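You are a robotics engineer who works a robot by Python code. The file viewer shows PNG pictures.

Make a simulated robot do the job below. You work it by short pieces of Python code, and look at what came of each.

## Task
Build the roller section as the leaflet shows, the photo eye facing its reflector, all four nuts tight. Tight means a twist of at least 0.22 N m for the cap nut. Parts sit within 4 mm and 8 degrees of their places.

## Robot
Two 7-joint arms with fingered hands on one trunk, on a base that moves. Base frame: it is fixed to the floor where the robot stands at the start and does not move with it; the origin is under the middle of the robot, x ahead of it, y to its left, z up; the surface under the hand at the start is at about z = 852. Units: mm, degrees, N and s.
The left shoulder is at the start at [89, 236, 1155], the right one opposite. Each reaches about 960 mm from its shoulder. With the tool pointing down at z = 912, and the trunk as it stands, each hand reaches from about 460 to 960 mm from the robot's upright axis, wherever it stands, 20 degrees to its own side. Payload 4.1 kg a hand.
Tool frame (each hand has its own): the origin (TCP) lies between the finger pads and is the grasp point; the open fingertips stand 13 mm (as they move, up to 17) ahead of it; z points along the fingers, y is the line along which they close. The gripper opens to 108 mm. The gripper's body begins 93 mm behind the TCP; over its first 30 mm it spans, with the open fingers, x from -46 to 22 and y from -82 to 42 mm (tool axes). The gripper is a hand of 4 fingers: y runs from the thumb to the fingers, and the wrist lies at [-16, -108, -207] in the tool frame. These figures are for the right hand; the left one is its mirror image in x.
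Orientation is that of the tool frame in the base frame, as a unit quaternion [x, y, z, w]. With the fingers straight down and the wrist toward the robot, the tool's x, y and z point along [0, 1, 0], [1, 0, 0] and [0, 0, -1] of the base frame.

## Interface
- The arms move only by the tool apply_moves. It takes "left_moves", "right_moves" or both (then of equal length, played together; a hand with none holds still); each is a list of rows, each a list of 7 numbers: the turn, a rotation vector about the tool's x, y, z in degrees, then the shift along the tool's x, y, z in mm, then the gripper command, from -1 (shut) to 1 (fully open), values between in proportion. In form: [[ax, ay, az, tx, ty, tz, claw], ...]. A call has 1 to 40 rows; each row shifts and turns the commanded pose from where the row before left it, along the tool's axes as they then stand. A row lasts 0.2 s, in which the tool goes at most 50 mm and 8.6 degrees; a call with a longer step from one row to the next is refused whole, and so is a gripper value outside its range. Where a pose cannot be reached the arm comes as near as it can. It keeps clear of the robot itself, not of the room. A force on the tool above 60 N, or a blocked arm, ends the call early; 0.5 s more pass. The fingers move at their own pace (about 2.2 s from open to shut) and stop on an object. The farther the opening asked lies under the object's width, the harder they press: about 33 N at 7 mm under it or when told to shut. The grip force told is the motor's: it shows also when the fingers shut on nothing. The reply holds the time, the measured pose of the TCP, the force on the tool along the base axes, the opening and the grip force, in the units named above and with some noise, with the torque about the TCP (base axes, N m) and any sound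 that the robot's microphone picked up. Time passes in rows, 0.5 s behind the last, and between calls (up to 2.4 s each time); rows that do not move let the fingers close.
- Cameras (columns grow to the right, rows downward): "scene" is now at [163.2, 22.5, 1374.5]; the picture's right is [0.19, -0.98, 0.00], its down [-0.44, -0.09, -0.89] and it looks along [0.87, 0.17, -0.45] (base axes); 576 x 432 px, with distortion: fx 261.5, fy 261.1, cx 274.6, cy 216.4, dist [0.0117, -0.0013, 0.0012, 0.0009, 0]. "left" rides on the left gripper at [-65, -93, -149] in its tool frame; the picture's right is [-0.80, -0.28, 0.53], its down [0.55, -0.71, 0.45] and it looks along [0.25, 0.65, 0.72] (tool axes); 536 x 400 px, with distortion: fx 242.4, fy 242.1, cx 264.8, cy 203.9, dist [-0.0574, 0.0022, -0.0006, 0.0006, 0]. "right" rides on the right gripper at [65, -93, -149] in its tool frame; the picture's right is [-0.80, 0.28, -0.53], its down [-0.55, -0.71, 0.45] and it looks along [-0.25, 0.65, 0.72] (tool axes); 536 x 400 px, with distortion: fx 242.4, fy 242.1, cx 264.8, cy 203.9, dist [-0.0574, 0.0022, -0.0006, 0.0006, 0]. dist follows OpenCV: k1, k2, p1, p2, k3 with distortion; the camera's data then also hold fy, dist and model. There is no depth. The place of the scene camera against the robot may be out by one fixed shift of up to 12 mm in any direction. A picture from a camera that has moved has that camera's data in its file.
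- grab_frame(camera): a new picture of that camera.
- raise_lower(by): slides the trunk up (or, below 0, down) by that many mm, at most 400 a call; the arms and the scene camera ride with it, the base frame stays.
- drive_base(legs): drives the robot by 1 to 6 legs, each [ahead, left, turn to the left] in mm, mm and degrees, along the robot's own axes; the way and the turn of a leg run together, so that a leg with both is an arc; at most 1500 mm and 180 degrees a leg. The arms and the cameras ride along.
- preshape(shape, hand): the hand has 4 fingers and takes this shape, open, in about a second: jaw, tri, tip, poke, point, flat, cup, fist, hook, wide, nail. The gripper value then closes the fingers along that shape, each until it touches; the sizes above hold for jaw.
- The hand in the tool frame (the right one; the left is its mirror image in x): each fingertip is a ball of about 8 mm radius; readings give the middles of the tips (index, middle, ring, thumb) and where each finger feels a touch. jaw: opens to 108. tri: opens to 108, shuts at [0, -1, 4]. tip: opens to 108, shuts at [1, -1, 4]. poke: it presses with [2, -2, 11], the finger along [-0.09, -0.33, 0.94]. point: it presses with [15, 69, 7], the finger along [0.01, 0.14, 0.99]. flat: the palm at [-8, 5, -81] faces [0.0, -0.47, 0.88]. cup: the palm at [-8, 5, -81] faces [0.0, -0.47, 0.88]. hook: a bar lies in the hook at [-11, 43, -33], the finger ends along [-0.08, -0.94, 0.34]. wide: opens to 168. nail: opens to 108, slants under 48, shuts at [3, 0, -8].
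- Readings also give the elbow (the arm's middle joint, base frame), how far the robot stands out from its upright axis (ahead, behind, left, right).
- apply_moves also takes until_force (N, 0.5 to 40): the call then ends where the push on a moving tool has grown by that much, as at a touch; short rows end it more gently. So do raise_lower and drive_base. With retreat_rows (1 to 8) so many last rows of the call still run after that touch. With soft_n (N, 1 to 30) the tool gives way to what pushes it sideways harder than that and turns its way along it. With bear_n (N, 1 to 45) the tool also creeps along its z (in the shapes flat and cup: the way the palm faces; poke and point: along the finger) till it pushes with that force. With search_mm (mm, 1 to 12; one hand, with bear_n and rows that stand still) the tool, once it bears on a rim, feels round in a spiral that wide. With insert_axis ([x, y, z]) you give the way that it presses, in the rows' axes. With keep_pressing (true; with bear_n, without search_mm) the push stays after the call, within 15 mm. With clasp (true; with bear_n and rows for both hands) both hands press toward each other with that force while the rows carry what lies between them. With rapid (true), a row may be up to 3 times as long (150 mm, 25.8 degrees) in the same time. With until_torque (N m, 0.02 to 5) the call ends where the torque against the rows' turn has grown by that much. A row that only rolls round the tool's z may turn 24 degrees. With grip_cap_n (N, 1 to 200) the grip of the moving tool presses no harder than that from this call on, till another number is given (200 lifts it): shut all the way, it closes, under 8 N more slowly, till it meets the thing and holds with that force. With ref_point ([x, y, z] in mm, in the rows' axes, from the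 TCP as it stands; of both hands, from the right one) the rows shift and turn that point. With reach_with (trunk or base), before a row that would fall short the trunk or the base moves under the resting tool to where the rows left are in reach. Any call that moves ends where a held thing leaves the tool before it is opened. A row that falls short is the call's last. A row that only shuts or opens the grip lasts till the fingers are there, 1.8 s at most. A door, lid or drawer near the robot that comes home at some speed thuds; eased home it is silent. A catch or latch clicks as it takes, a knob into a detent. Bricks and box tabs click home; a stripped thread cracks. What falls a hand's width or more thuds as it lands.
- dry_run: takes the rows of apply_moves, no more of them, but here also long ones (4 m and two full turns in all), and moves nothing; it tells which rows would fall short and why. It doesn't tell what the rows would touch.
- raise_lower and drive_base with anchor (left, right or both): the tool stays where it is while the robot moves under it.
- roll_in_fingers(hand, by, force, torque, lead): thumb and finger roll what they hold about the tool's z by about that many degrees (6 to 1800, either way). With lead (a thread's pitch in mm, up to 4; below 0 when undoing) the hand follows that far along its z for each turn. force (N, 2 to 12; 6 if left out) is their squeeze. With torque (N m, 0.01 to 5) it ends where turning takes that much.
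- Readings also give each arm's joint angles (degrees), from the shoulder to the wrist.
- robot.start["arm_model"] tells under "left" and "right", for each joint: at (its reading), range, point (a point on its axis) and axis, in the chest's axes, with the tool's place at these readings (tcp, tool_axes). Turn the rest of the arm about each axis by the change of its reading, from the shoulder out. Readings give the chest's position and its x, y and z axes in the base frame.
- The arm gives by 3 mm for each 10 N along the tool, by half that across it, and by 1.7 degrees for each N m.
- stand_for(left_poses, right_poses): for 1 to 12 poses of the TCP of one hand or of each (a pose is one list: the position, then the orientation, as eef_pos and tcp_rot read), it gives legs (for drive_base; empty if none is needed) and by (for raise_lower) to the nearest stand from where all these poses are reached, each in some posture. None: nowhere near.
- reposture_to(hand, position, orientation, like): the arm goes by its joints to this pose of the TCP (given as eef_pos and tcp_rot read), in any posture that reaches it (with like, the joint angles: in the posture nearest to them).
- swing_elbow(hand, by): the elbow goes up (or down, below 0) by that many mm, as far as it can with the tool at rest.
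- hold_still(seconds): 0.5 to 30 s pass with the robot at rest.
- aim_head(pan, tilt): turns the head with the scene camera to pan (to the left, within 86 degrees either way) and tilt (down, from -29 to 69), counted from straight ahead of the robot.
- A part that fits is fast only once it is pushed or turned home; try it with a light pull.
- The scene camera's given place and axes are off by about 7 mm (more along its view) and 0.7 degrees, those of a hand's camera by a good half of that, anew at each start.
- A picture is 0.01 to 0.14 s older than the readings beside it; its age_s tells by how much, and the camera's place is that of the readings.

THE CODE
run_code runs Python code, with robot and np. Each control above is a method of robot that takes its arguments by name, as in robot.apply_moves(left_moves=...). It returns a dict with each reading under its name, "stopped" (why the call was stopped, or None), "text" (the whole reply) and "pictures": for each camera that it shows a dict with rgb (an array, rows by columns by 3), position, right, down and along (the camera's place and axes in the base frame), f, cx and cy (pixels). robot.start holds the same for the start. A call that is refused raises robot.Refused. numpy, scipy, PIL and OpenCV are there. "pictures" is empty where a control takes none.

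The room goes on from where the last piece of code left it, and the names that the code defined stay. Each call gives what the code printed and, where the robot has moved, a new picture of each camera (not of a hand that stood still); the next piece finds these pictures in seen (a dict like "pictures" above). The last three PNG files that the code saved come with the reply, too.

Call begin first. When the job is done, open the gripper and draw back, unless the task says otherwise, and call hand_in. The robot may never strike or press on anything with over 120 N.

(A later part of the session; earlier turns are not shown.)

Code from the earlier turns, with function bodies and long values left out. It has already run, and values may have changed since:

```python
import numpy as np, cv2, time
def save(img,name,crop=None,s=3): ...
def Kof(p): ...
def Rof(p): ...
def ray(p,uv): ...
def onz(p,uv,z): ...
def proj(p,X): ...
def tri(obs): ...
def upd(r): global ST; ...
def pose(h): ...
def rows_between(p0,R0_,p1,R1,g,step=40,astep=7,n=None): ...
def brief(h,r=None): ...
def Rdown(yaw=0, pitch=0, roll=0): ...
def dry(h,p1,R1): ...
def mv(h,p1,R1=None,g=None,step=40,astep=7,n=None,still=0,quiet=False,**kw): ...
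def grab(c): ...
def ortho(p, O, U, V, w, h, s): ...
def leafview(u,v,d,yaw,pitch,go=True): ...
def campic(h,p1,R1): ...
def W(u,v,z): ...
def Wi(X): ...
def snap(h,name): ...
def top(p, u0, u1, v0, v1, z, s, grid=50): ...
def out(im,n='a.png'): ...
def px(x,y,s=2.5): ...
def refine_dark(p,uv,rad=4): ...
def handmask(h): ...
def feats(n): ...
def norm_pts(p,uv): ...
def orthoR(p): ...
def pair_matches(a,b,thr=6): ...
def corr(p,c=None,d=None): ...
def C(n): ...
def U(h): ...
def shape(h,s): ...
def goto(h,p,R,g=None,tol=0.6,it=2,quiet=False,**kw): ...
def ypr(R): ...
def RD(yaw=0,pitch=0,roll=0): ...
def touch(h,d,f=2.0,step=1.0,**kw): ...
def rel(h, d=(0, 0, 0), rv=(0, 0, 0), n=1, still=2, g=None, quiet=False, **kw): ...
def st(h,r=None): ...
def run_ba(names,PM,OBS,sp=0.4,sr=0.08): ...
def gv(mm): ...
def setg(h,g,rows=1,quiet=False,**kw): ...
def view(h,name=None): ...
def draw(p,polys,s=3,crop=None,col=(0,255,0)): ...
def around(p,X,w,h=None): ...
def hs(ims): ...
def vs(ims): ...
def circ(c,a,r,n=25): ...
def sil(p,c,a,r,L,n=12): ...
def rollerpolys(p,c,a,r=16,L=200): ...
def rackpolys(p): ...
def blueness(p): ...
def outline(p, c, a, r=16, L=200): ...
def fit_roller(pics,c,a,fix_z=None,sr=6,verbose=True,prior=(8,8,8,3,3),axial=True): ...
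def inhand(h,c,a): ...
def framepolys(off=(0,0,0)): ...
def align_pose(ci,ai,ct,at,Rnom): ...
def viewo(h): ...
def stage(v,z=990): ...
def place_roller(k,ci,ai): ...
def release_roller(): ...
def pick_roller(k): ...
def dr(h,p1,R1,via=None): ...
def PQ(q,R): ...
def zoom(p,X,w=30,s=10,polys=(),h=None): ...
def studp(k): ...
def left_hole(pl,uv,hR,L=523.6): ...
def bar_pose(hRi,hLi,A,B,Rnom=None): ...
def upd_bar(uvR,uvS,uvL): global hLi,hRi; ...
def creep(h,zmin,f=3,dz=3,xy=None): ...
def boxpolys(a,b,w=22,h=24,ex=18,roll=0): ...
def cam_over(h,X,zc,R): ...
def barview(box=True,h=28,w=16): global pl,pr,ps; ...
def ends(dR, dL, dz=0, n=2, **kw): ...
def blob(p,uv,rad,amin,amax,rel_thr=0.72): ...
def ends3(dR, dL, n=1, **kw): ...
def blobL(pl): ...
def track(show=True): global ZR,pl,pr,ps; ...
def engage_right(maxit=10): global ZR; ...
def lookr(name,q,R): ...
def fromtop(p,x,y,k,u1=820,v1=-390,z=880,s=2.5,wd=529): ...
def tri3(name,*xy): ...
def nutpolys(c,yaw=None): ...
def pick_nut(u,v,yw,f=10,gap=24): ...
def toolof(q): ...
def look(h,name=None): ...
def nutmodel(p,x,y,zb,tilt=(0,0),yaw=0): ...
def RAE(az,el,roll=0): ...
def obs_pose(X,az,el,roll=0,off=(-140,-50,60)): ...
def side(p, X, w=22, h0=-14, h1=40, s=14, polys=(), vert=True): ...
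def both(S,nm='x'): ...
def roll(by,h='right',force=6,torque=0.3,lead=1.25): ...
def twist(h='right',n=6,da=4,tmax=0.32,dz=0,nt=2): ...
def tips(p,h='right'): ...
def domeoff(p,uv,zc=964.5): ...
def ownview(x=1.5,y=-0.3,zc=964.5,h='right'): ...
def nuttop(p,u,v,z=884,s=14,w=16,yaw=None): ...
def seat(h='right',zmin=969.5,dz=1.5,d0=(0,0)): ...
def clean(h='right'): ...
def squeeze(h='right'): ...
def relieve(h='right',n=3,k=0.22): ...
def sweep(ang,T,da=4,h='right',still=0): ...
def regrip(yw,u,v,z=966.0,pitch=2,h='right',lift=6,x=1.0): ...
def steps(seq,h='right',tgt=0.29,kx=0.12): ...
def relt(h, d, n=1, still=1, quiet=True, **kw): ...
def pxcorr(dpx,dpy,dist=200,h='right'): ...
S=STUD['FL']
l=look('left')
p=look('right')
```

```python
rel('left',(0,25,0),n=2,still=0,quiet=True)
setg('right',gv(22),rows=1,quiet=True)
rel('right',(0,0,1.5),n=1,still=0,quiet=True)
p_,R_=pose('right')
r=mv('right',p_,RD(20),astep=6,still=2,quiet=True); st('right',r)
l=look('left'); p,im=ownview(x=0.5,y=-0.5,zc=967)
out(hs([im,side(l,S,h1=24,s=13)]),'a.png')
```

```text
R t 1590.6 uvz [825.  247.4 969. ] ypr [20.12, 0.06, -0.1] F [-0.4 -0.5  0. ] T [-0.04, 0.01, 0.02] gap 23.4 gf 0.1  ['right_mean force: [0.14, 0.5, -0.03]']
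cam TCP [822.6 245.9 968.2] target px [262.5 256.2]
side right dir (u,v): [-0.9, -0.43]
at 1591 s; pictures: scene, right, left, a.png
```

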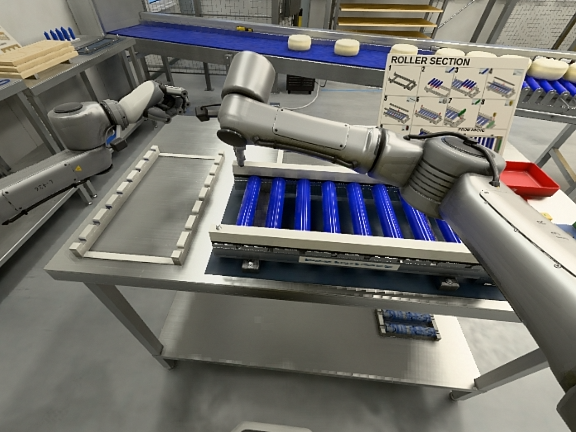

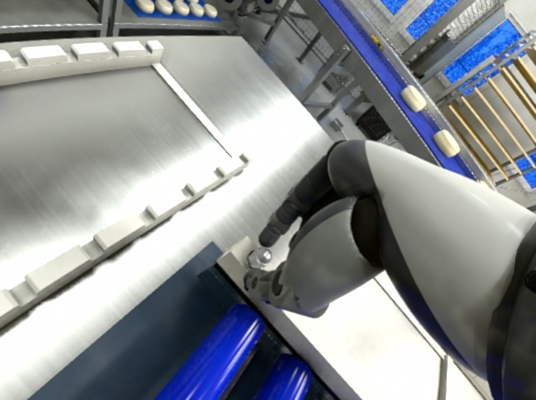

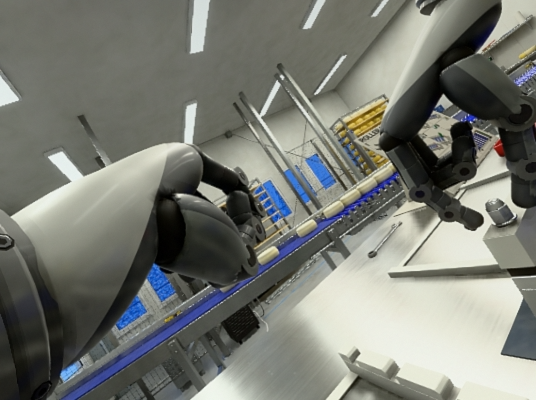

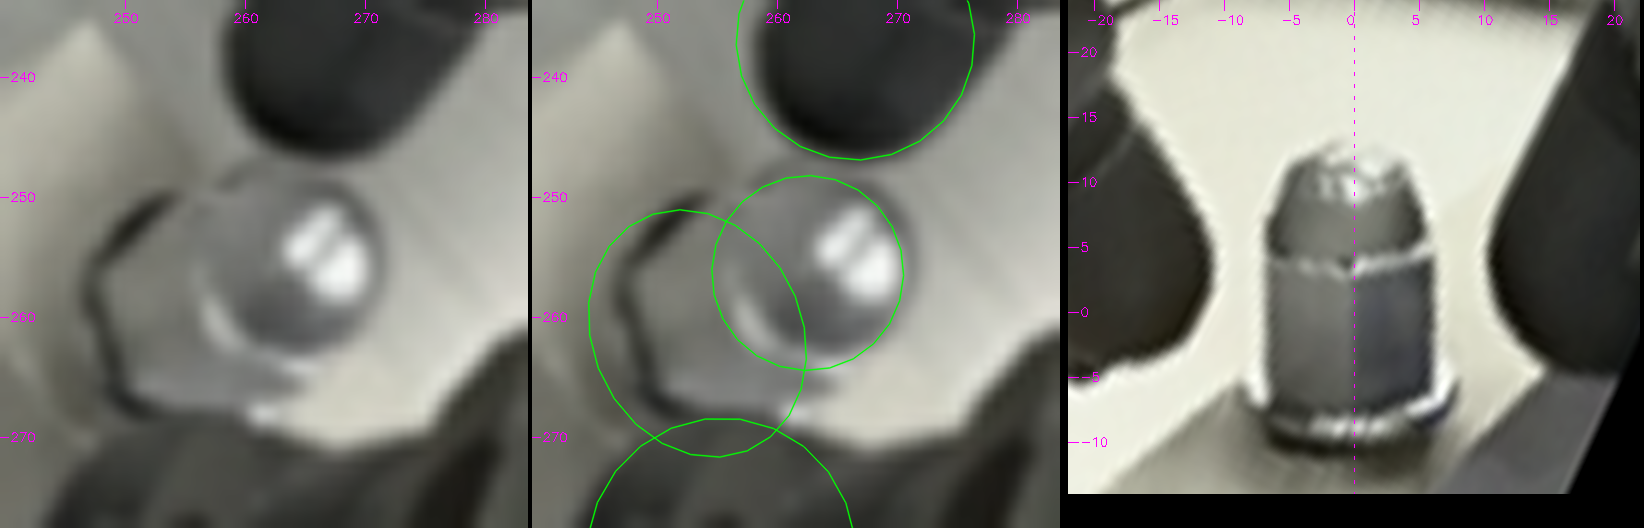

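```python
r=roll(720,force=8,torque=0.08,lead=0.9)
setg('right',gv(22),rows=1,quiet=True)
l=look('left'); p,im=ownview(x=0.5,y=-0.5)
out(hs([im,side(l,S,h1=24,s=13)]),'a.png')
```

```text
R t 1657.3 uvz [824.4 245.4 968.3] ypr [-40.13, -0.74, 0.55] F [-0.2  0.4  0.6] T [-0.0, -0.03, 0.02] gap 38.6 gf 0.0  ['fingers rolled: 600.0', 'strokes: 7', 'right_mean force: [-0.16, -0.43, -0.17]']
cam TCP [824.1 245.7 967.9] target px [261. 257.]
side right dir (u,v): [-0.9, -0.43]
at 1659 s; pictures: scene, right, a.png
```

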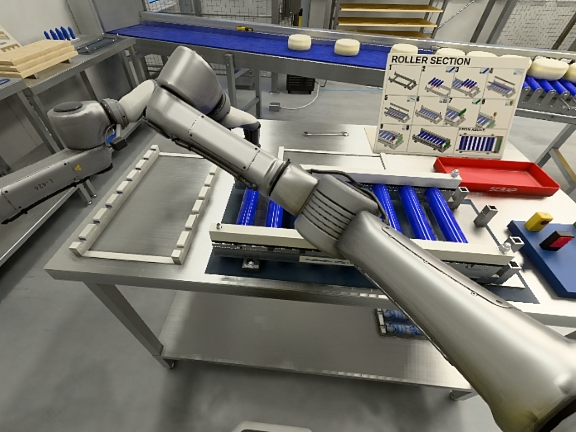

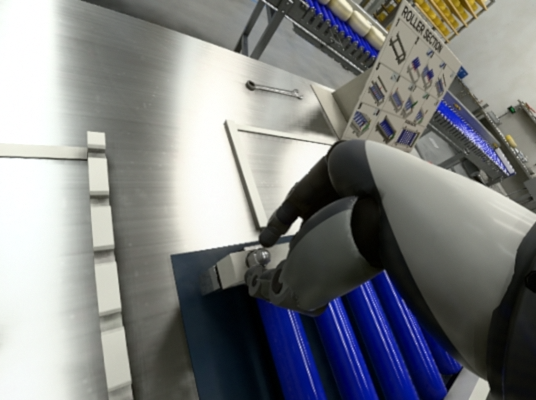

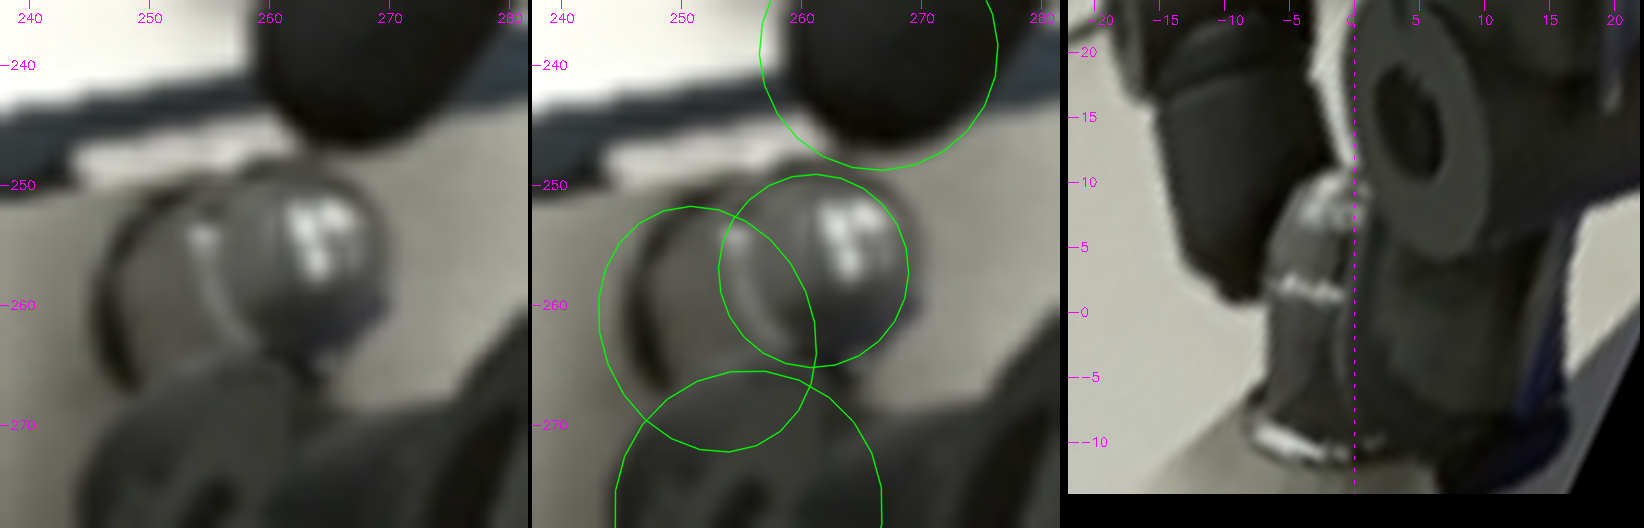

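```python
def turn_to(yw,pitch=4,h='right',d=(0,0,0),still=2):
    # reorient about the pinch point by relative rows
    p_,R_=pose(h); R=RD(yw,pitch); c=np.array([0.5,-0.5,3.5])
    v=R.apply([d[0],d[1],0])*[1,1,0]+[0,0,d[2]]
    r=mv(h,p_+R_.apply(c)-R.apply(c)+v,R,astep=6,still=still,quiet=True); st(h,r); return r
def check(x=0.5,zc=964.5):
    l=look('left'); p,im=ownview(x=x,y=-0.5,zc=zc)
    out(hs([im,side(l,S,h1=24,s=13)]),'a.png')
turn_to(28); relt('right',(0,0,-1.5),still=2); check()
```

```text
R t 1661.7 uvz [823.9 245.5 967.5] ypr [27.82, 3.95, -0.19] F [-0.3  0.2  0.5] T [0.0, 0.0, 0.0] gap 20.4 gf 0.0  ['right_mean force: [0.06, 0.15, -0.49]']
cam TCP [823.5 244.5 965.7] target px [262.6 256. ]
side right dir (u,v): [-0.9, -0.43]
at 1662 s; pictures: scene, right, a.png
```

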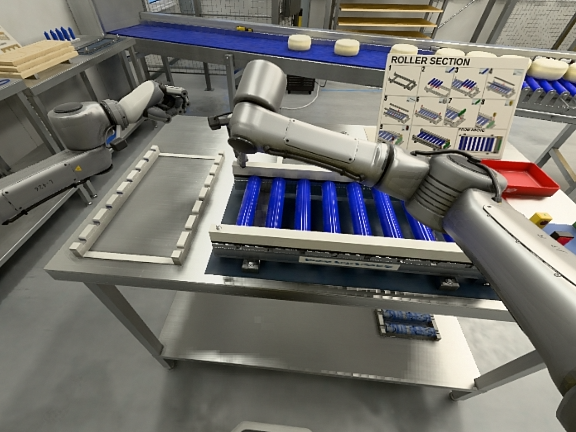

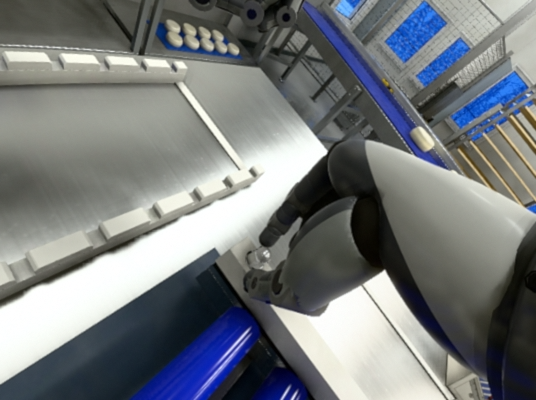

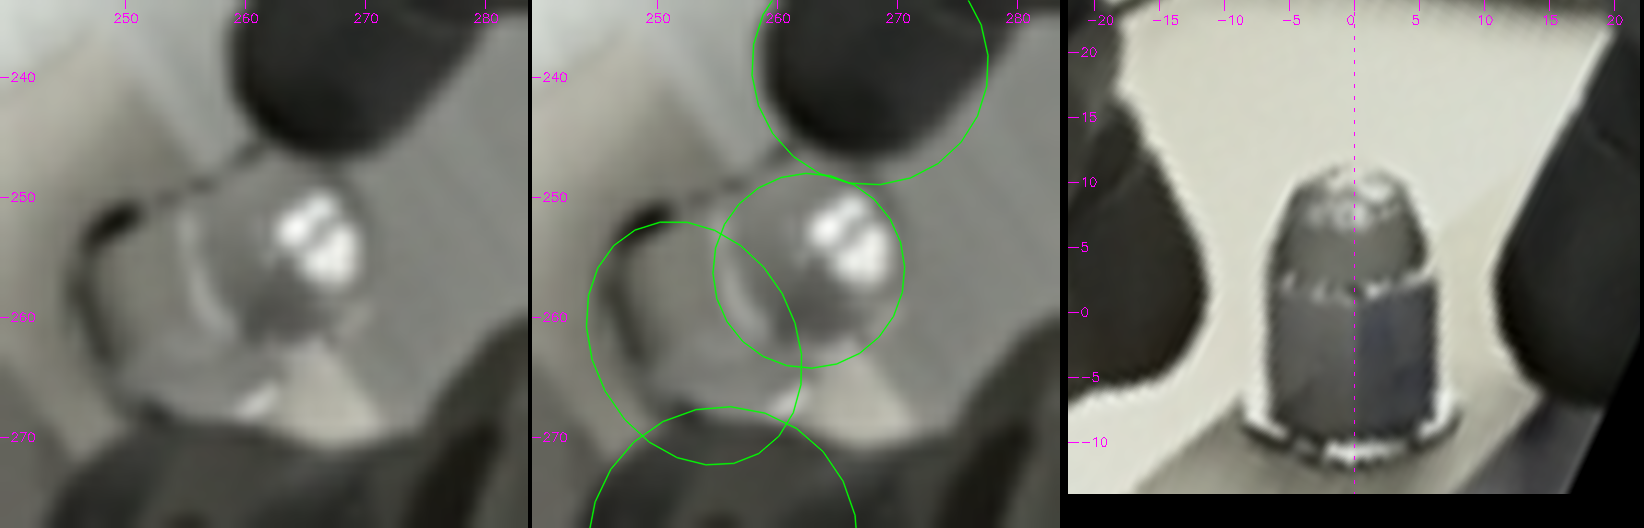

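```python
turn_to(36,d=(0.3,0.3,0.7),still=1)
setg('right',gv(17.5),rows=1,quiet=True)
if squeeze():
    steps([30,30],tgt=0.28,kx=0.05)
setg('right',gv(20),rows=1,quiet=True)
turn_to(36); check()
```

```text
R t 1663.3 uvz [825.3 245.6 967.6] ypr [36.13, 4.15, -0.13] F [ 0.4 -0.6 -0.5] T [0.01, -0.01, 0.0] gap 20.4 gf 0.0  
R t 1665.7 uvz [825.5 245.5 967.6] ypr [36.12, 4.11, -0.03] F [-0.4 -0.2  0. ] T [-0.02, -0.02, 0.0] gap 9.5 gf 10.0  ['right_mean force: [-0.26, -0.3, 0.24]', 'right_touch: [[2.1, 6.2, 4.2], -, -, [0.2, -7.1, 5.0]]']
[[1.2, 12.6, 4.2], [-9.1, -4.1, -60.1], [-26.8, -5.7, -69.2], [0.4, -12.0, 3.5]]
R t 1667.2 uvz [825.4 245.3 967.3] ypr [36.13, 4.05, -0.18] F [-1.8 -1.2 -0.3] T [0.02, 0.01, 0.03] gap 8.1 gf 32.7  ['right_mean force: [-0.23, -1.05, -0.02]', 'right_touch: [[1.1, 7.6, 3.4], -, -, [1.0, -5.7, 2.4]]']
[[1.0, 11.1, 4.2], [-9.0, -3.2, -62.4], [-26.7, -5.5, -71.1], [1.5, -11.5, 3.5]]
t 1668.7 yaw 6.1 [822.1 245.  966.3] Ftool [-0.6  3.2  0. ] T [0.01, 0.02, 0.03] gf 33.1 [0.9, 8.3, 3.8] [0.2, -5.8, 2.7] 
t 1670.3 yaw -23.9 [822.  245.4 966.5] Ftool [ 2.6 -3.  -0.7] T [-0.01, -0.02, -0.02] gf 32.4 [2.5, 6.8, 2.3] [0.3, -6.1, 2.2] 
R t 1674.2 uvz [824.6 245.3 965.7] ypr [36.13, 3.9, -0.12] F [-0.6  0.7  0.1] T [-0.01, -0.01, -0.05] gap 18.4 gf 0.0  ['right_mean force: [-0.07, 0.43, -0.05]']
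cam TCP [823.9 244.1 965.7] target px [262.6 256. ]
side right dir (u,v): [-0.9, -0.43]
at 1674 s; pictures: scene, right, a.png
```

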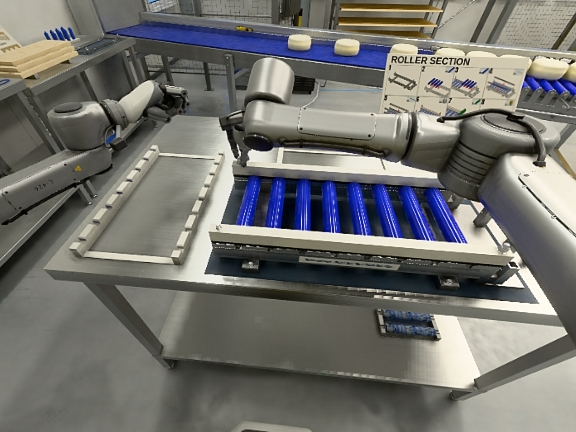

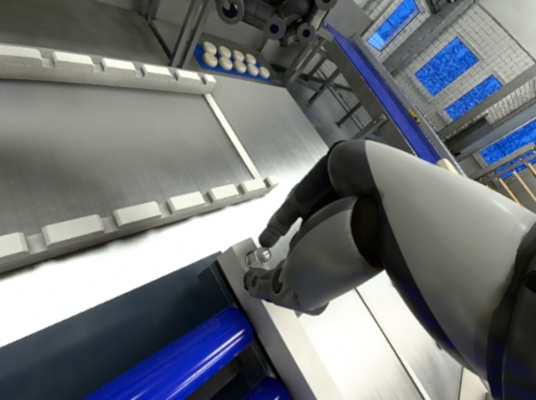

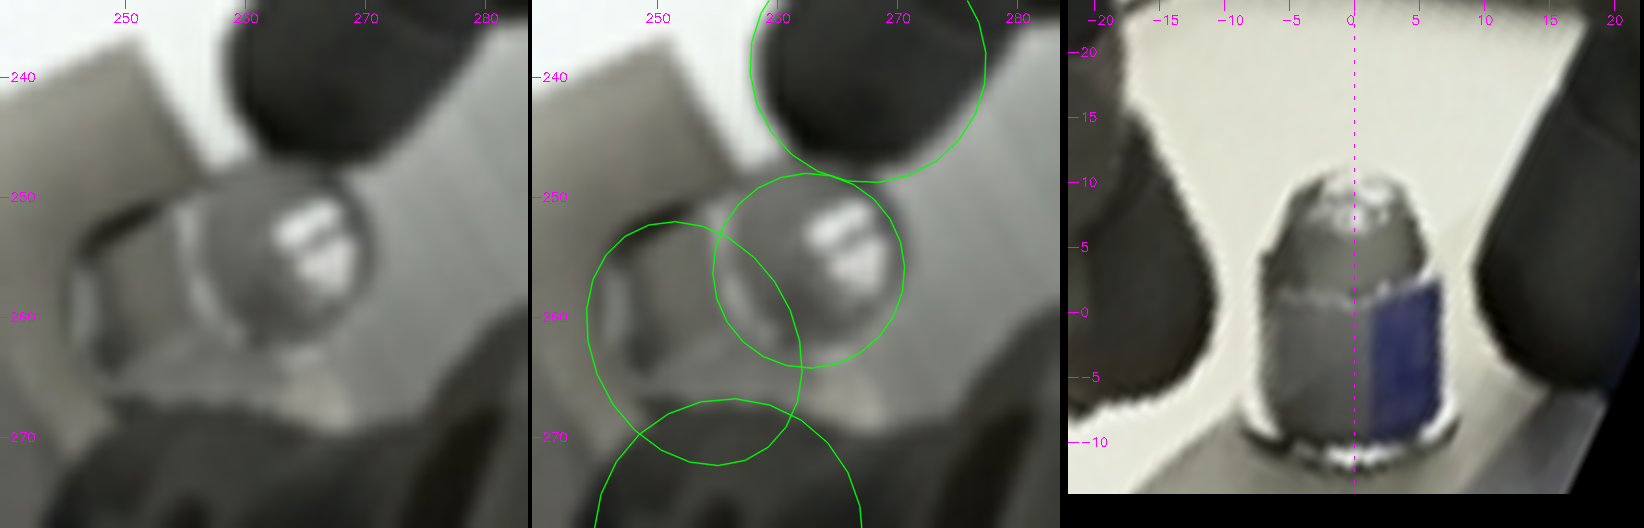

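```python
turn_to(40,d=(0,0.3,0.2),still=1)
setg('right',gv(17.5),rows=1,quiet=True)
if squeeze():
    steps([25,22,22],tgt=0.28,kx=0.05)
setg('right',gv(20),rows=1,quiet=True)
turn_to(36); check()
```

```text
R t 1674.7 uvz [824.9 245.1 965.8] ypr [39.67, 4.09, 0.21] F [-0.7  0.2  0. ] T [-0.04, 0.01, 0.0] gap 18.4 gf 0.0  
R t 1676.9 uvz [824.5 246.6 966.3] ypr [39.55, 4.12, 0.47] F [ 2.   0.8 -0.2] T [-0.01, 0.01, -0.03] gap 7.6 gf 9.7  ['right_mean force: [1.04, 0.57, 0.32]', 'right_touch: [[1.8, 5.8, 5.4], -, -, [-0.1, -7.1, 4.6]]']
[[1.1, 11.7, 5.4], [-9.0, -3.7, -61.0], [-27.5, -6.9, -69.1], [0.3, -14.0, 3.7]]
R t 1678.4 uvz [824.1 246.3 966.1] ypr [39.55, 4.12, 0.47] F [-1.8 -0.8  0.1] T [-0.03, -0.05, -0.02] gap 5.6 gf 32.6  ['right_mean force: [0.45, -0.79, -0.11]', 'right_touch: [[1.0, 6.8, 3.9], -, -, [-0.5, -6.6, 3.3]]']
[[1.1, 11.7, 5.4], [-8.8, -2.6, -63.0], [-27.3, -4.0, -71.0], [1.1, -10.9, 1.6]]
t 1679.9 yaw 15.0 [824.8 245.2 966.7] Ftool [-1.  -1.7 -0.2] T [-0.01, 0.01, -0.03] gf 33.1 [1.0, 6.6, 3.9] [0.3, -5.4, 3.0] 
t 1681.2 yaw -7.3 [822.6 245.3 965.1] Ftool [ 1.2 -2.1  0.8] T [-0.03, -0.01, -0.01] gf 32.3 [1.2, 7.0, 3.9] [1.6, -5.5, 3.4] 
t 1682.5 yaw -29.2 [823.2 245.4 966.4] Ftool [ 3.4 -0.5 -0.7] T [-0.02, 0.04, -0.09] gf 33.2 [1.4, 6.8, 4.0] [1.1, -6.4, 2.6] 
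R t 1686.7 uvz [822.4 244.7 967. ] ypr [36.23, 4.05, -0.18] F [ 0.9  0.5 -0.1] T [0.0, 0.02, 0.01] gap 22.5 gf 0.2  ['right_mean force: [-0.4, 0.53, -0.01]']
cam TCP [822.9 243.8 967.3] target px [261.5 256.7]
side right dir (u,v): [-0.9, -0.43]
at 1687 s; pictures: scene, right, a.png
```

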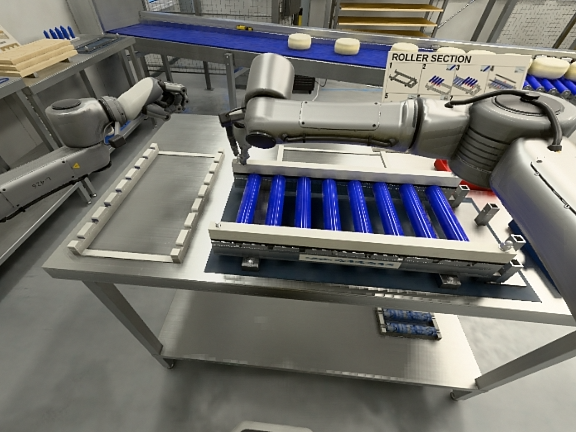

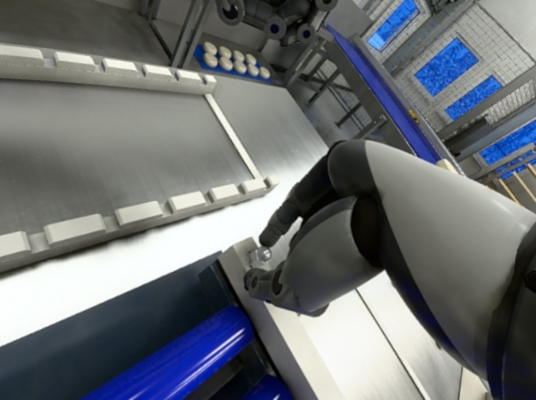

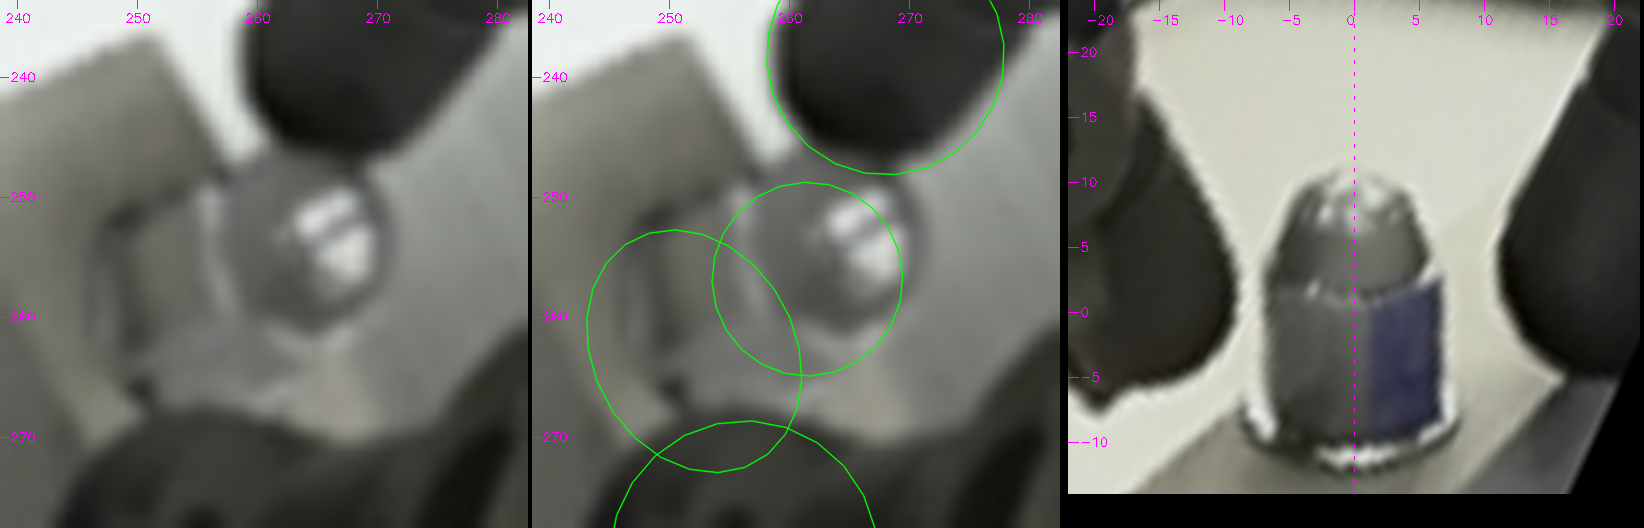

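```python
turn_to(42,d=(-0.3,1.5,0.1),still=1)
setg('right',gv(17.5),rows=1,quiet=True)
if squeeze():
    steps([24,14,12,10,8,8],tgt=0.28,kx=0.05)
setg('right',gv(20),rows=1,quiet=True)
turn_to(25); check()
```

```text
R t 1687.3 uvz [824.9 246.7 966.7] ypr [41.88, 4.16, 0.27] F [-0.8 -0.4  0.1] T [0.01, 0.02, 0.0] gap 22.5 gf 0.0  
R t 1691.1 uvz [824.6 244.6 966.4] ypr [41.88, 3.87, 0.41] F [-1.7 -0.1  1.7] T [0.02, 0.01, -0.03] gap 9.0 gf 10.0  ['right_mean force: [-1.01, -0.61, 2.07]', 'right_touch: [[0.9, 6.2, 3.7], -, -, [0.1, -7.1, 4.5]]']
[[1.0, 12.0, 4.3], [-9.4, -3.1, -61.1], [-26.7, -6.1, -70.0], [-0.2, -12.3, 3.3]]
R t 1692.6 uvz [824.7 246.3 965.9] ypr [41.73, 3.87, 0.42] F [-1.8 -1.9  0.7] T [-0.03, 0.0, -0.08] gap 7.6 gf 32.9  ['right_mean force: [-1.8, -1.36, 0.78]', 'right_touch: [[1.1, 7.7, 3.7], -, -, [0.2, -5.7, 3.2]]']
[[1.0, 12.0, 4.3], [-9.3, -2.0, -62.7], [-26.6, -5.0, -70.7], [1.4, -10.3, 2.5]]
t 1693.9 yaw 18.1 [824.5 246.2 965.8] Ftool [ 1.2  1.1 -0.7] T [0.08, 0.03, -0.09] gf 32.8 [1.1, 6.7, 2.7] [1.7, -6.3, 3.0] 
t 1695.0 yaw 3.9 [824.2 246.4 965.9] Ftool [ 1.7 -1.  -0.5] T [-0.03, -0.01, -0.16] gf 33.6 [1.8, 7.4, 3.0] [0.8, -5.5, 3.6] 
t 1695.9 yaw -8.1 [822.6 245.6 966.7] Ftool [1.8 1.6 0.5] T [0.08, 0.0, -0.15] gf 33.2 [0.7, 7.7, 2.1] [1.4, -6.0, 3.0] 
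t 1696.8 yaw -18.0 [822.3 245.7 966.4] Ftool [3.1 1.9 0.4] T [0.02, 0.0, -0.23] gf 33.2 [0.9, 7.5, 2.7] [1.7, -6.5, 2.5] 
t 1697.8 yaw -25.9 [822.3 245.5 966.4] Ftool [ 2.9 -0.4  0.2] T [0.05, 0.07, -0.2] gf 32.6 [1.1, 6.7, 3.5] [1.2, -6.0, 3.7] 
t 1698.9 yaw -34.1 [822.1 245.7 966.5] Ftool [ 1.9  0.4 -1.5] T [0.0, 0.01, -0.15] gf 33.0 [0.9, 6.6, 2.8] [2.0, -5.9, 2.0] 
R t 1703.0 uvz [823.3 244.5 966.9] ypr [25.04, 3.9, 0.0] F [0.6 0.5 0.2] T [-0.02, 0.0, 0.01] gap 22.9 gf 0.1  ['right_mean force: [0.02, 0.61, 0.23]']
cam TCP [822.6 244.  965.9] target px [262.4 256.1]
side right dir (u,v): [-0.9, -0.43]
at 1703 s; pictures: scene, right, a.png
```

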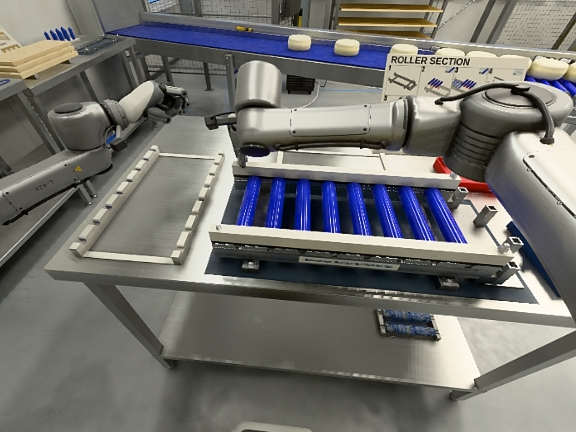

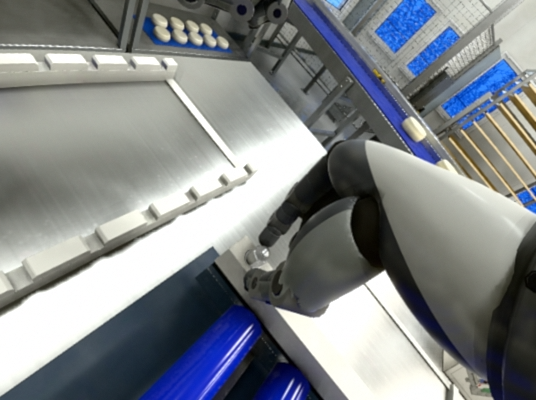

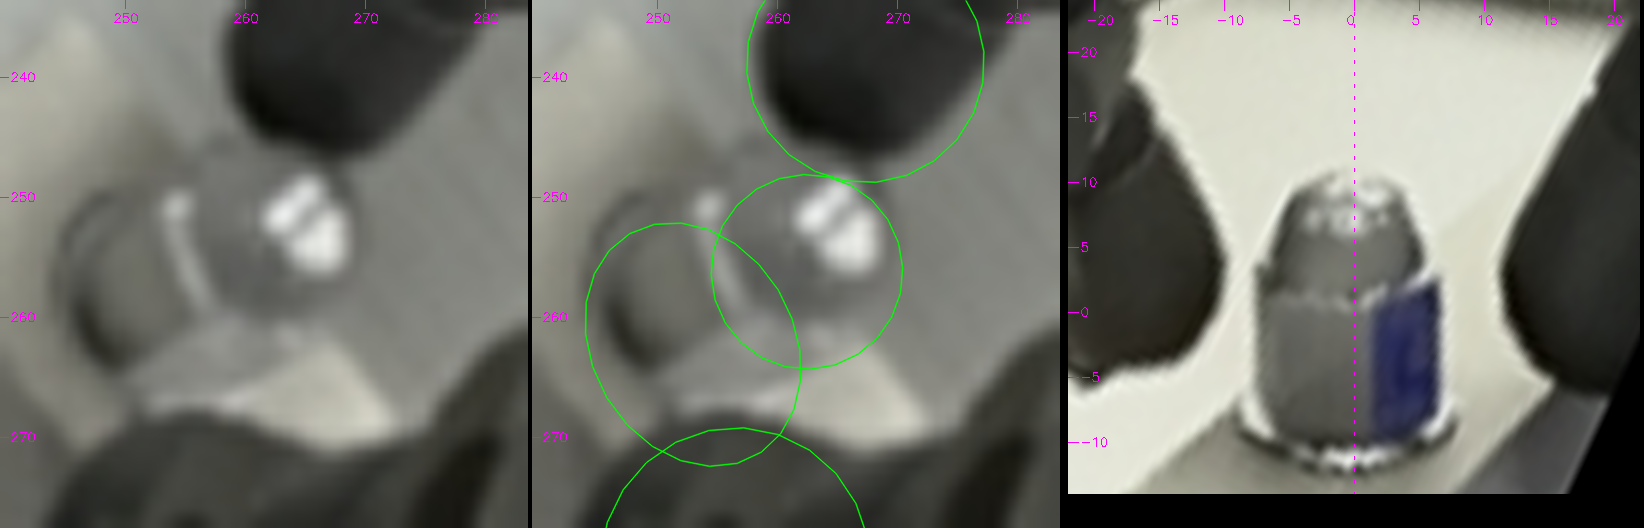

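```python
relt('right',(1.1,1.2,0.0))
turn_to(47,still=1)
setg('right',gv(17.5),rows=1,quiet=True)
p,im0=ownview(x=0.5,y=-0.5)
if squeeze():
    steps([26,12,10,10,8,8],tgt=0.30,kx=0.05)
setg('right',gv(20),rows=1,quiet=True)
turn_to(25); check()
```

```text
R t 1705.1 uvz [823.5 245.8 966.4] ypr [46.98, 4.05, -0.31] F [0.5 0.3 0.9] T [-0.01, 0.0, -0.01] gap 21.5 gf 0.1  ['right_touch: [-, -, -, [-2.9, -21.0, 12.8]]']
cam TCP [822.8 245.9 965.4] target px [262.8 255.9]
R t 1707.5 uvz [823.3 245.5 966.2] ypr [46.87, 3.94, -0.34] F [-0.8 -1.1  0.7] T [-0.02, 0.03, -0.04] gap 9.9 gf 10.2  ['right_mean force: [-0.29, -0.56, 1.84]', 'right_touch: [[1.4, 7.5, 3.8], -, -, [-0.5, -6.6, 5.2]]']
[[0.4, 11.8, 3.7], [-9.3, -2.3, -61.4], [-26.7, -5.9, -69.0], [0.5, -11.9, 3.0]]
not clean at 10 N
R t 1710.5 uvz [823.2 245.4 965.9] ypr [25.45, 4.1, 0.1] F [-0.4 -0.2 -0.3] T [0.01, -0.0, 0.02] gap 20.9 gf 0.2  ['right_mean force: [-0.36, -0.14, -0.01]']
cam TCP [823.6 245.7 965.8] target px [262.5 256.1]
side right dir (u,v): [-0.9, -0.43]
at 1710 s; pictures: scene, a.png
```

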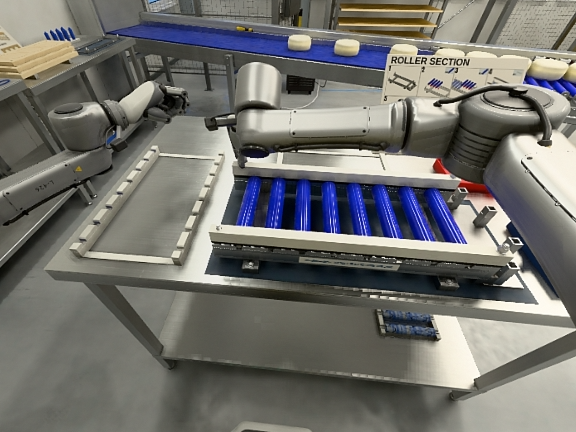

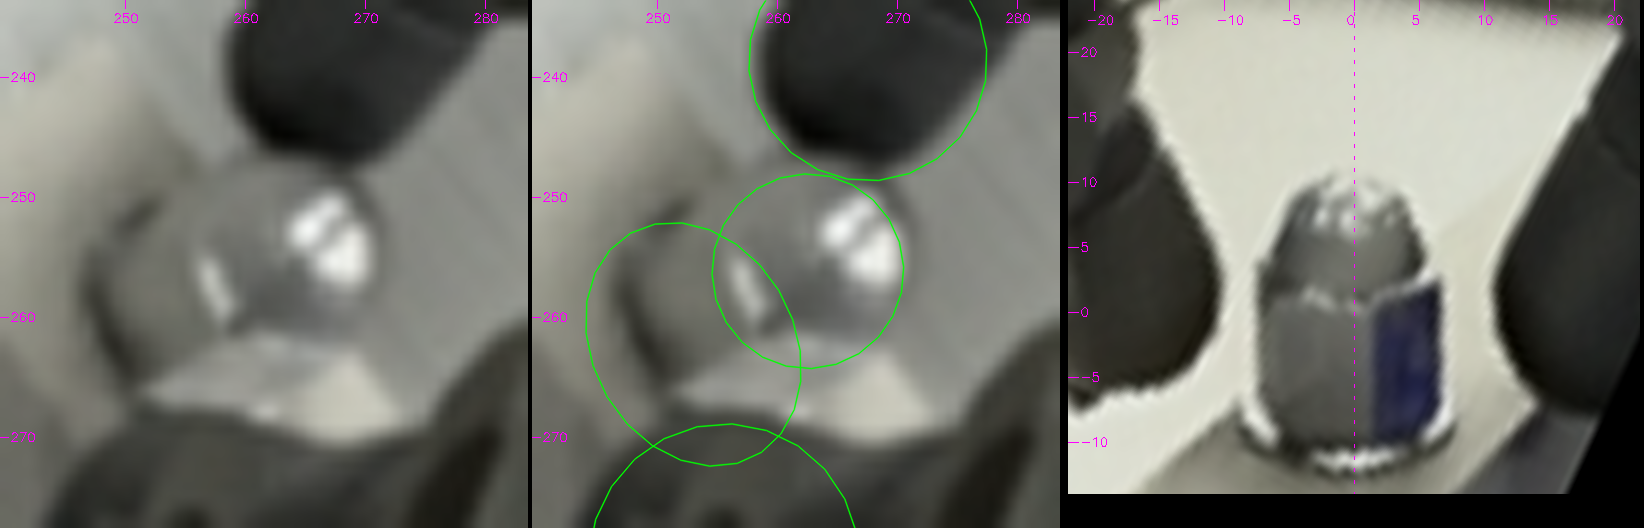

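```python
relt('right',(0,0.3,0.8))
setg('right',gv(17.5),rows=1,quiet=True)
turn_to(47,still=1)
if squeeze():
    steps([26,12,10,10,8,8],tgt=0.30,kx=0.05)
setg('right',gv(20),rows=1,quiet=True)
turn_to(25); check()
```

```text
R t 1713.5 uvz [823.7 245.7 966.7] ypr [46.71, 4.17, 0.1] F [ 0.2 -0.1  0. ] T [0.03, 0.01, 0.0] gap 16.4 gf 0.0  
R t 1715.2 uvz [824.1 245.4 966.5] ypr [46.71, 4.06, 0.06] F [-0.3 -1.9 -0.3] T [-0.01, -0.02, -0.04] gap 8.3 gf 10.3  ['right_mean force: [0.06, -0.79, 0.08]', 'right_touch: [[0.4, 7.4, 3.7], -, -, [0.0, -6.4, 3.9]]']
[[1.2, 11.6, 4.5], [-8.9, -2.7, -61.1], [-27.2, -5.6, -68.2], [-0.7, -11.2, 3.1]]
R t 1716.7 uvz [823.8 244.3 967.6] ypr [46.6, 4.03, 0.18] F [-1.9 -4.   1. ] T [-0.05, -0.0, -0.04] gap 6.4 gf 32.8  ['right_mean force: [-0.73, -2.61, 0.04]', 'right_touch: [[0.8, 8.0, 3.8], -, -, [0.6, -5.4, 3.2]]']
[[1.2, 11.6, 4.5], [-8.6, -3.4, -63.0], [-27.9, -4.0, -70.4], [0.9, -10.2, 3.3]]
t 1718.2 yaw 21.2 [823.4 244.7 967.9] Ftool [0.3 0.7 0.2] T [0.04, -0.01, -0.26] gf 33.3 [1.5, 7.7, 4.0] [1.6, -5.8, 3.5] 
t 1719.1 yaw 9.2 [823.4 244.7 967.8] Ftool [ 1.5 -0.5 -0.6] T [0.01, 0.01, -0.31] gf 33.2 [1.7, 8.0, 3.9] [2.1, -5.7, 2.8] 
R t 1721.8 uvz [822.9 245.6 967.8] ypr [25.03, 4.2, 0.17] F [0.  0.7 0.1] T [-0.01, 0.01, -0.01] gap 19.5 gf 0.1  ['right_mean force: [-0.51, 0.24, 0.25]']
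cam TCP [822.4 245.2 965.4] target px [262.8 255.9]
side right dir (u,v): [-0.9, -0.43]
at 1722 s; pictures: scene, a.png
```

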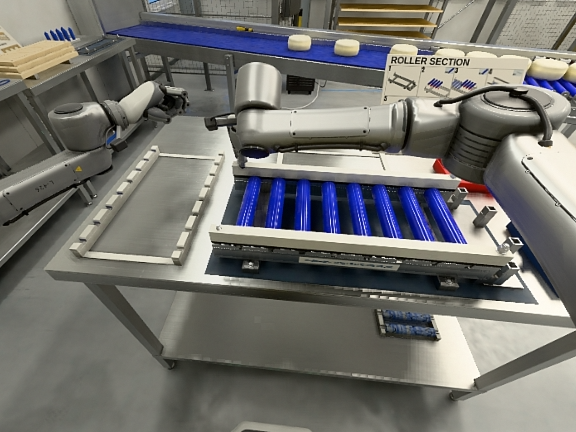

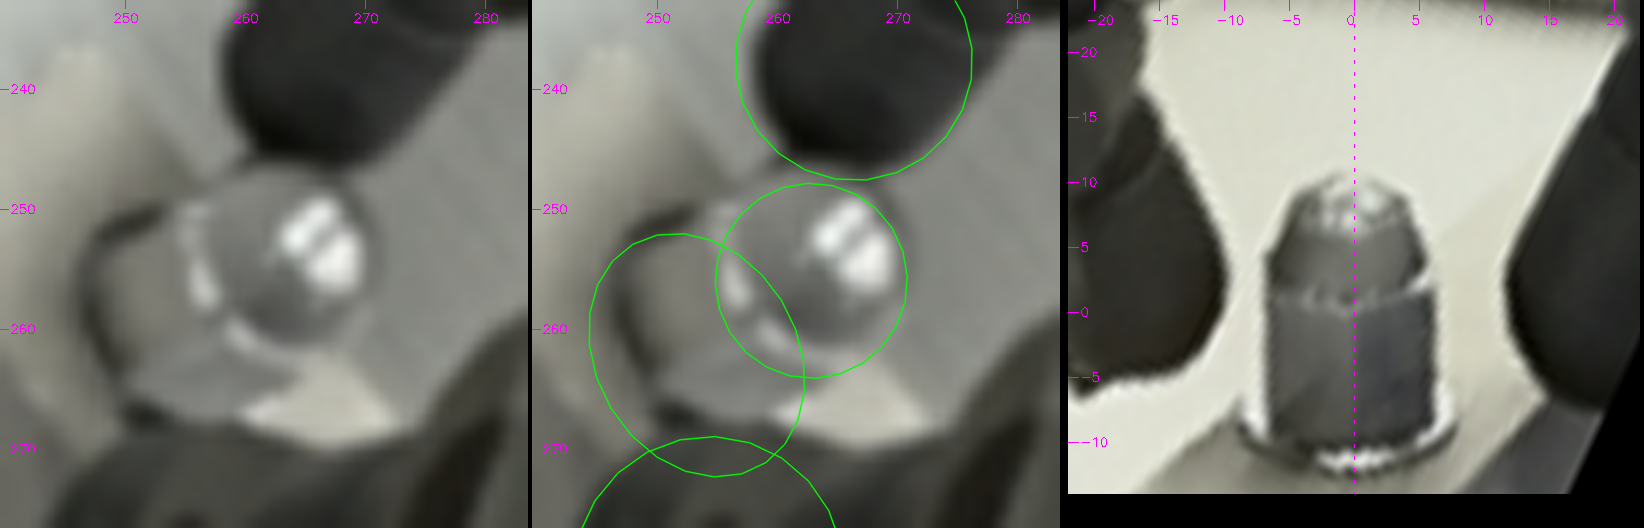

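```python
relt('right',(0.0,0.6,0.0))
setg('right',gv(17.5),rows=1,quiet=True)
turn_to(34,still=1)
if squeeze():
    steps([28,10,8],tgt=0.32,kx=0.05)
setg('right',gv(20),rows=1,quiet=True)
turn_to(25); check()
```

```text
R t 1724.0 uvz [821.9 246.1 966.7] ypr [33.88, 3.77, -0.6] F [0.5 0.  1.6] T [0.0, 0.02, -0.02] gap 17.3 gf 0.2  
R t 1726.5 uvz [822.3 246.1 966.9] ypr [33.77, 3.83, -0.44] F [-1.  -0.3  0.3] T [-0.01, 0.02, -0.03] gap 10.6 gf 9.9  ['right_mean force: [-0.15, -0.13, 0.0]', 'right_touch: [[0.3, 6.9, 3.0], -, -, [0.2, -5.7, 4.3]]']
[[1.2, 12.8, 4.1], [-8.5, -3.4, -64.5], [-26.6, -5.6, -71.0], [0.3, -12.2, 2.4]]
R t 1728.0 uvz [821.9 245.6 966.8] ypr [33.77, 3.83, -0.44] F [-3.1 -1.9  0.4] T [0.01, -0.04, -0.06] gap 8.2 gf 32.6  ['right_mean force: [-1.72, -1.47, -0.23]', 'right_touch: [[0.6, 7.6, 2.9], -, -, [-0.5, -5.2, 2.6]]']
[[1.2, 12.8, 4.1], [-8.5, -2.8, -63.5], [-26.6, -5.6, -71.0], [0.7, -9.7, 3.1]]
t 1729.5 yaw 6.5 [822.8 246.2 967.9] Ftool [ 0.7 -0.6  0.1] T [0.04, -0.04, -0.16] gf 32.7 [0.0, 8.3, 2.9] [1.7, -6.1, 2.2] 
t 1730.4 yaw -3.5 [820.8 254.2 971.6] Ftool [19.9  0.4 -3.4] T [-0.04, 0.17, -0.05] gf 20.7 [0.0, 8.3, 2.9] [1.7, -6.1, 2.2] 
R t 1734.3 uvz [823.7 246.7 968. ] ypr [24.71, 3.11, -0.93] F [ 0.9 -0.3  0.2] T [0.01, 0.03, -0.01] gap 18.2 gf 0.0  ['right_mean force: [-0.23, 0.1, 0.2]']
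cam TCP [823.6 246.3 966.9] target px [261.7 256.6]
side right dir (u,v): [-0.9, -0.43]
at 1734 s; pictures: scene, a.png
```

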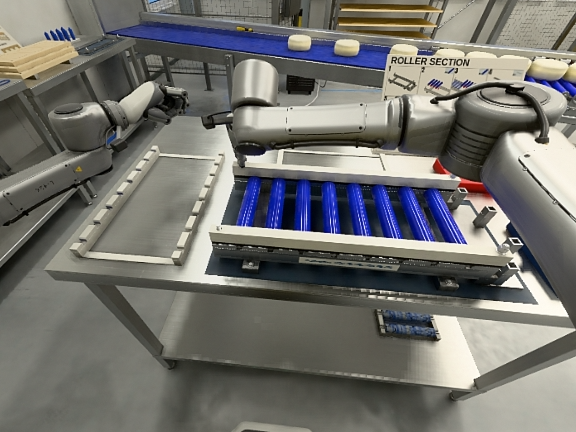

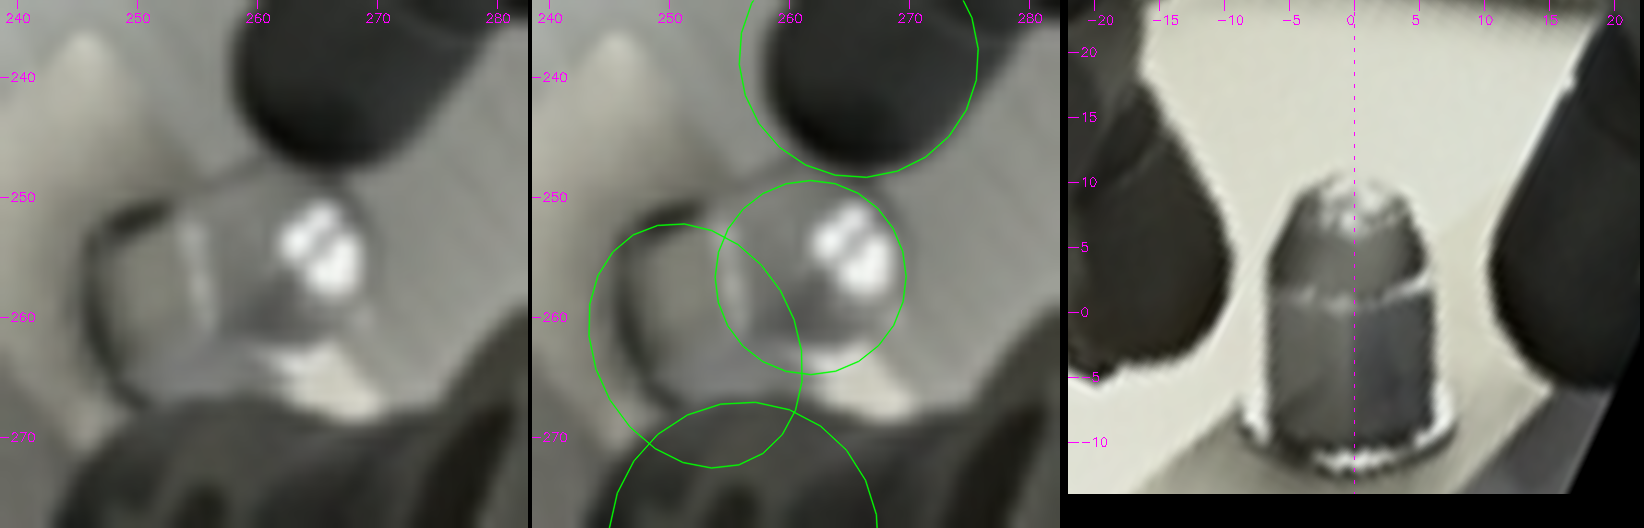

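```python
turn_to(32,d=(-0.2,0.3,-1.3),still=1)
setg('right',gv(18),rows=1,quiet=True)
p,im0=ownview(x=0.5,y=-0.5)
if squeeze():
    steps([26,9,7],tgt=0.31,kx=0.05)
setg('right',gv(20),rows=1,quiet=True)
turn_to(25); check()
```

```text
R t 1735.7 uvz [824.1 246.8 967.4] ypr [31.85, 3.91, 0.28] F [-0.5 -0.3  0.3] T [0.0, 0.01, -0.02] gap 18.2 gf 0.0  
cam TCP [823.4 245.  966.3] target px [262.1 256.3]
R t 1737.8 uvz [824.3 246.3 967. ] ypr [31.7, 4.01, 0.34] F [1.8 0.5 0. ] T [-0.04, 0.01, -0.01] gap 10.0 gf 10.5  ['right_mean force: [0.55, 0.47, 0.28]', 'right_touch: [[1.2, 6.7, 4.5], -, -, [-0.1, -6.1, 3.5]]']
[[1.0, 12.1, 3.3], [-9.6, -3.9, -59.3], [-27.1, -6.4, -68.1], [0.2, -12.1, 3.7]]
R t 1739.3 uvz [824.3 246.5 966.9] ypr [31.85, 3.91, 0.28] F [0.7 1.6 0.2] T [0.01, -0.02, -0.01] gap 8.0 gf 26.0  ['right_mean force: [1.23, -0.12, 0.2]', 'right_touch: [[1.0, 7.2, 4.3], -, -, [0.3, -5.4, 2.4]]']
[[1.7, 10.4, 4.2], [-8.8, -2.7, -60.3], [-26.8, -5.7, -67.9], [1.2, -10.6, 2.5]]
t 1740.8 yaw 6.1 [822.7 247.5 966.6] Ftool [ 5.1  0.3 -0.2] T [-0.01, 0.01, -0.11] gf 33.0 [1.0, 7.2, 3.5] [-0.1, -6.6, 2.5] 
t 1741.7 yaw -2.7 [820.4 254.5 967. ] Ftool [21.7 -0.5 -1.3] T [0.05, 0.21, -0.04] gf 18.8 [-2.0, 2.4, 8.0] None 
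R t 1745.7 uvz [824.4 245.6 967.1] ypr [24.82, 3.98, -1.12] F [-0.2 -0.1  0.6] T [0.01, -0.0, 0.0] gap 19.5 gf 0.1  ['right_mean force: [0.01, 0.47, 0.12]']
cam TCP [823.6 243.8 964.9] target px [263.2 255.7]
side right dir (u,v): [-0.9, -0.43]
at 1746 s; pictures: scene, a.png
```

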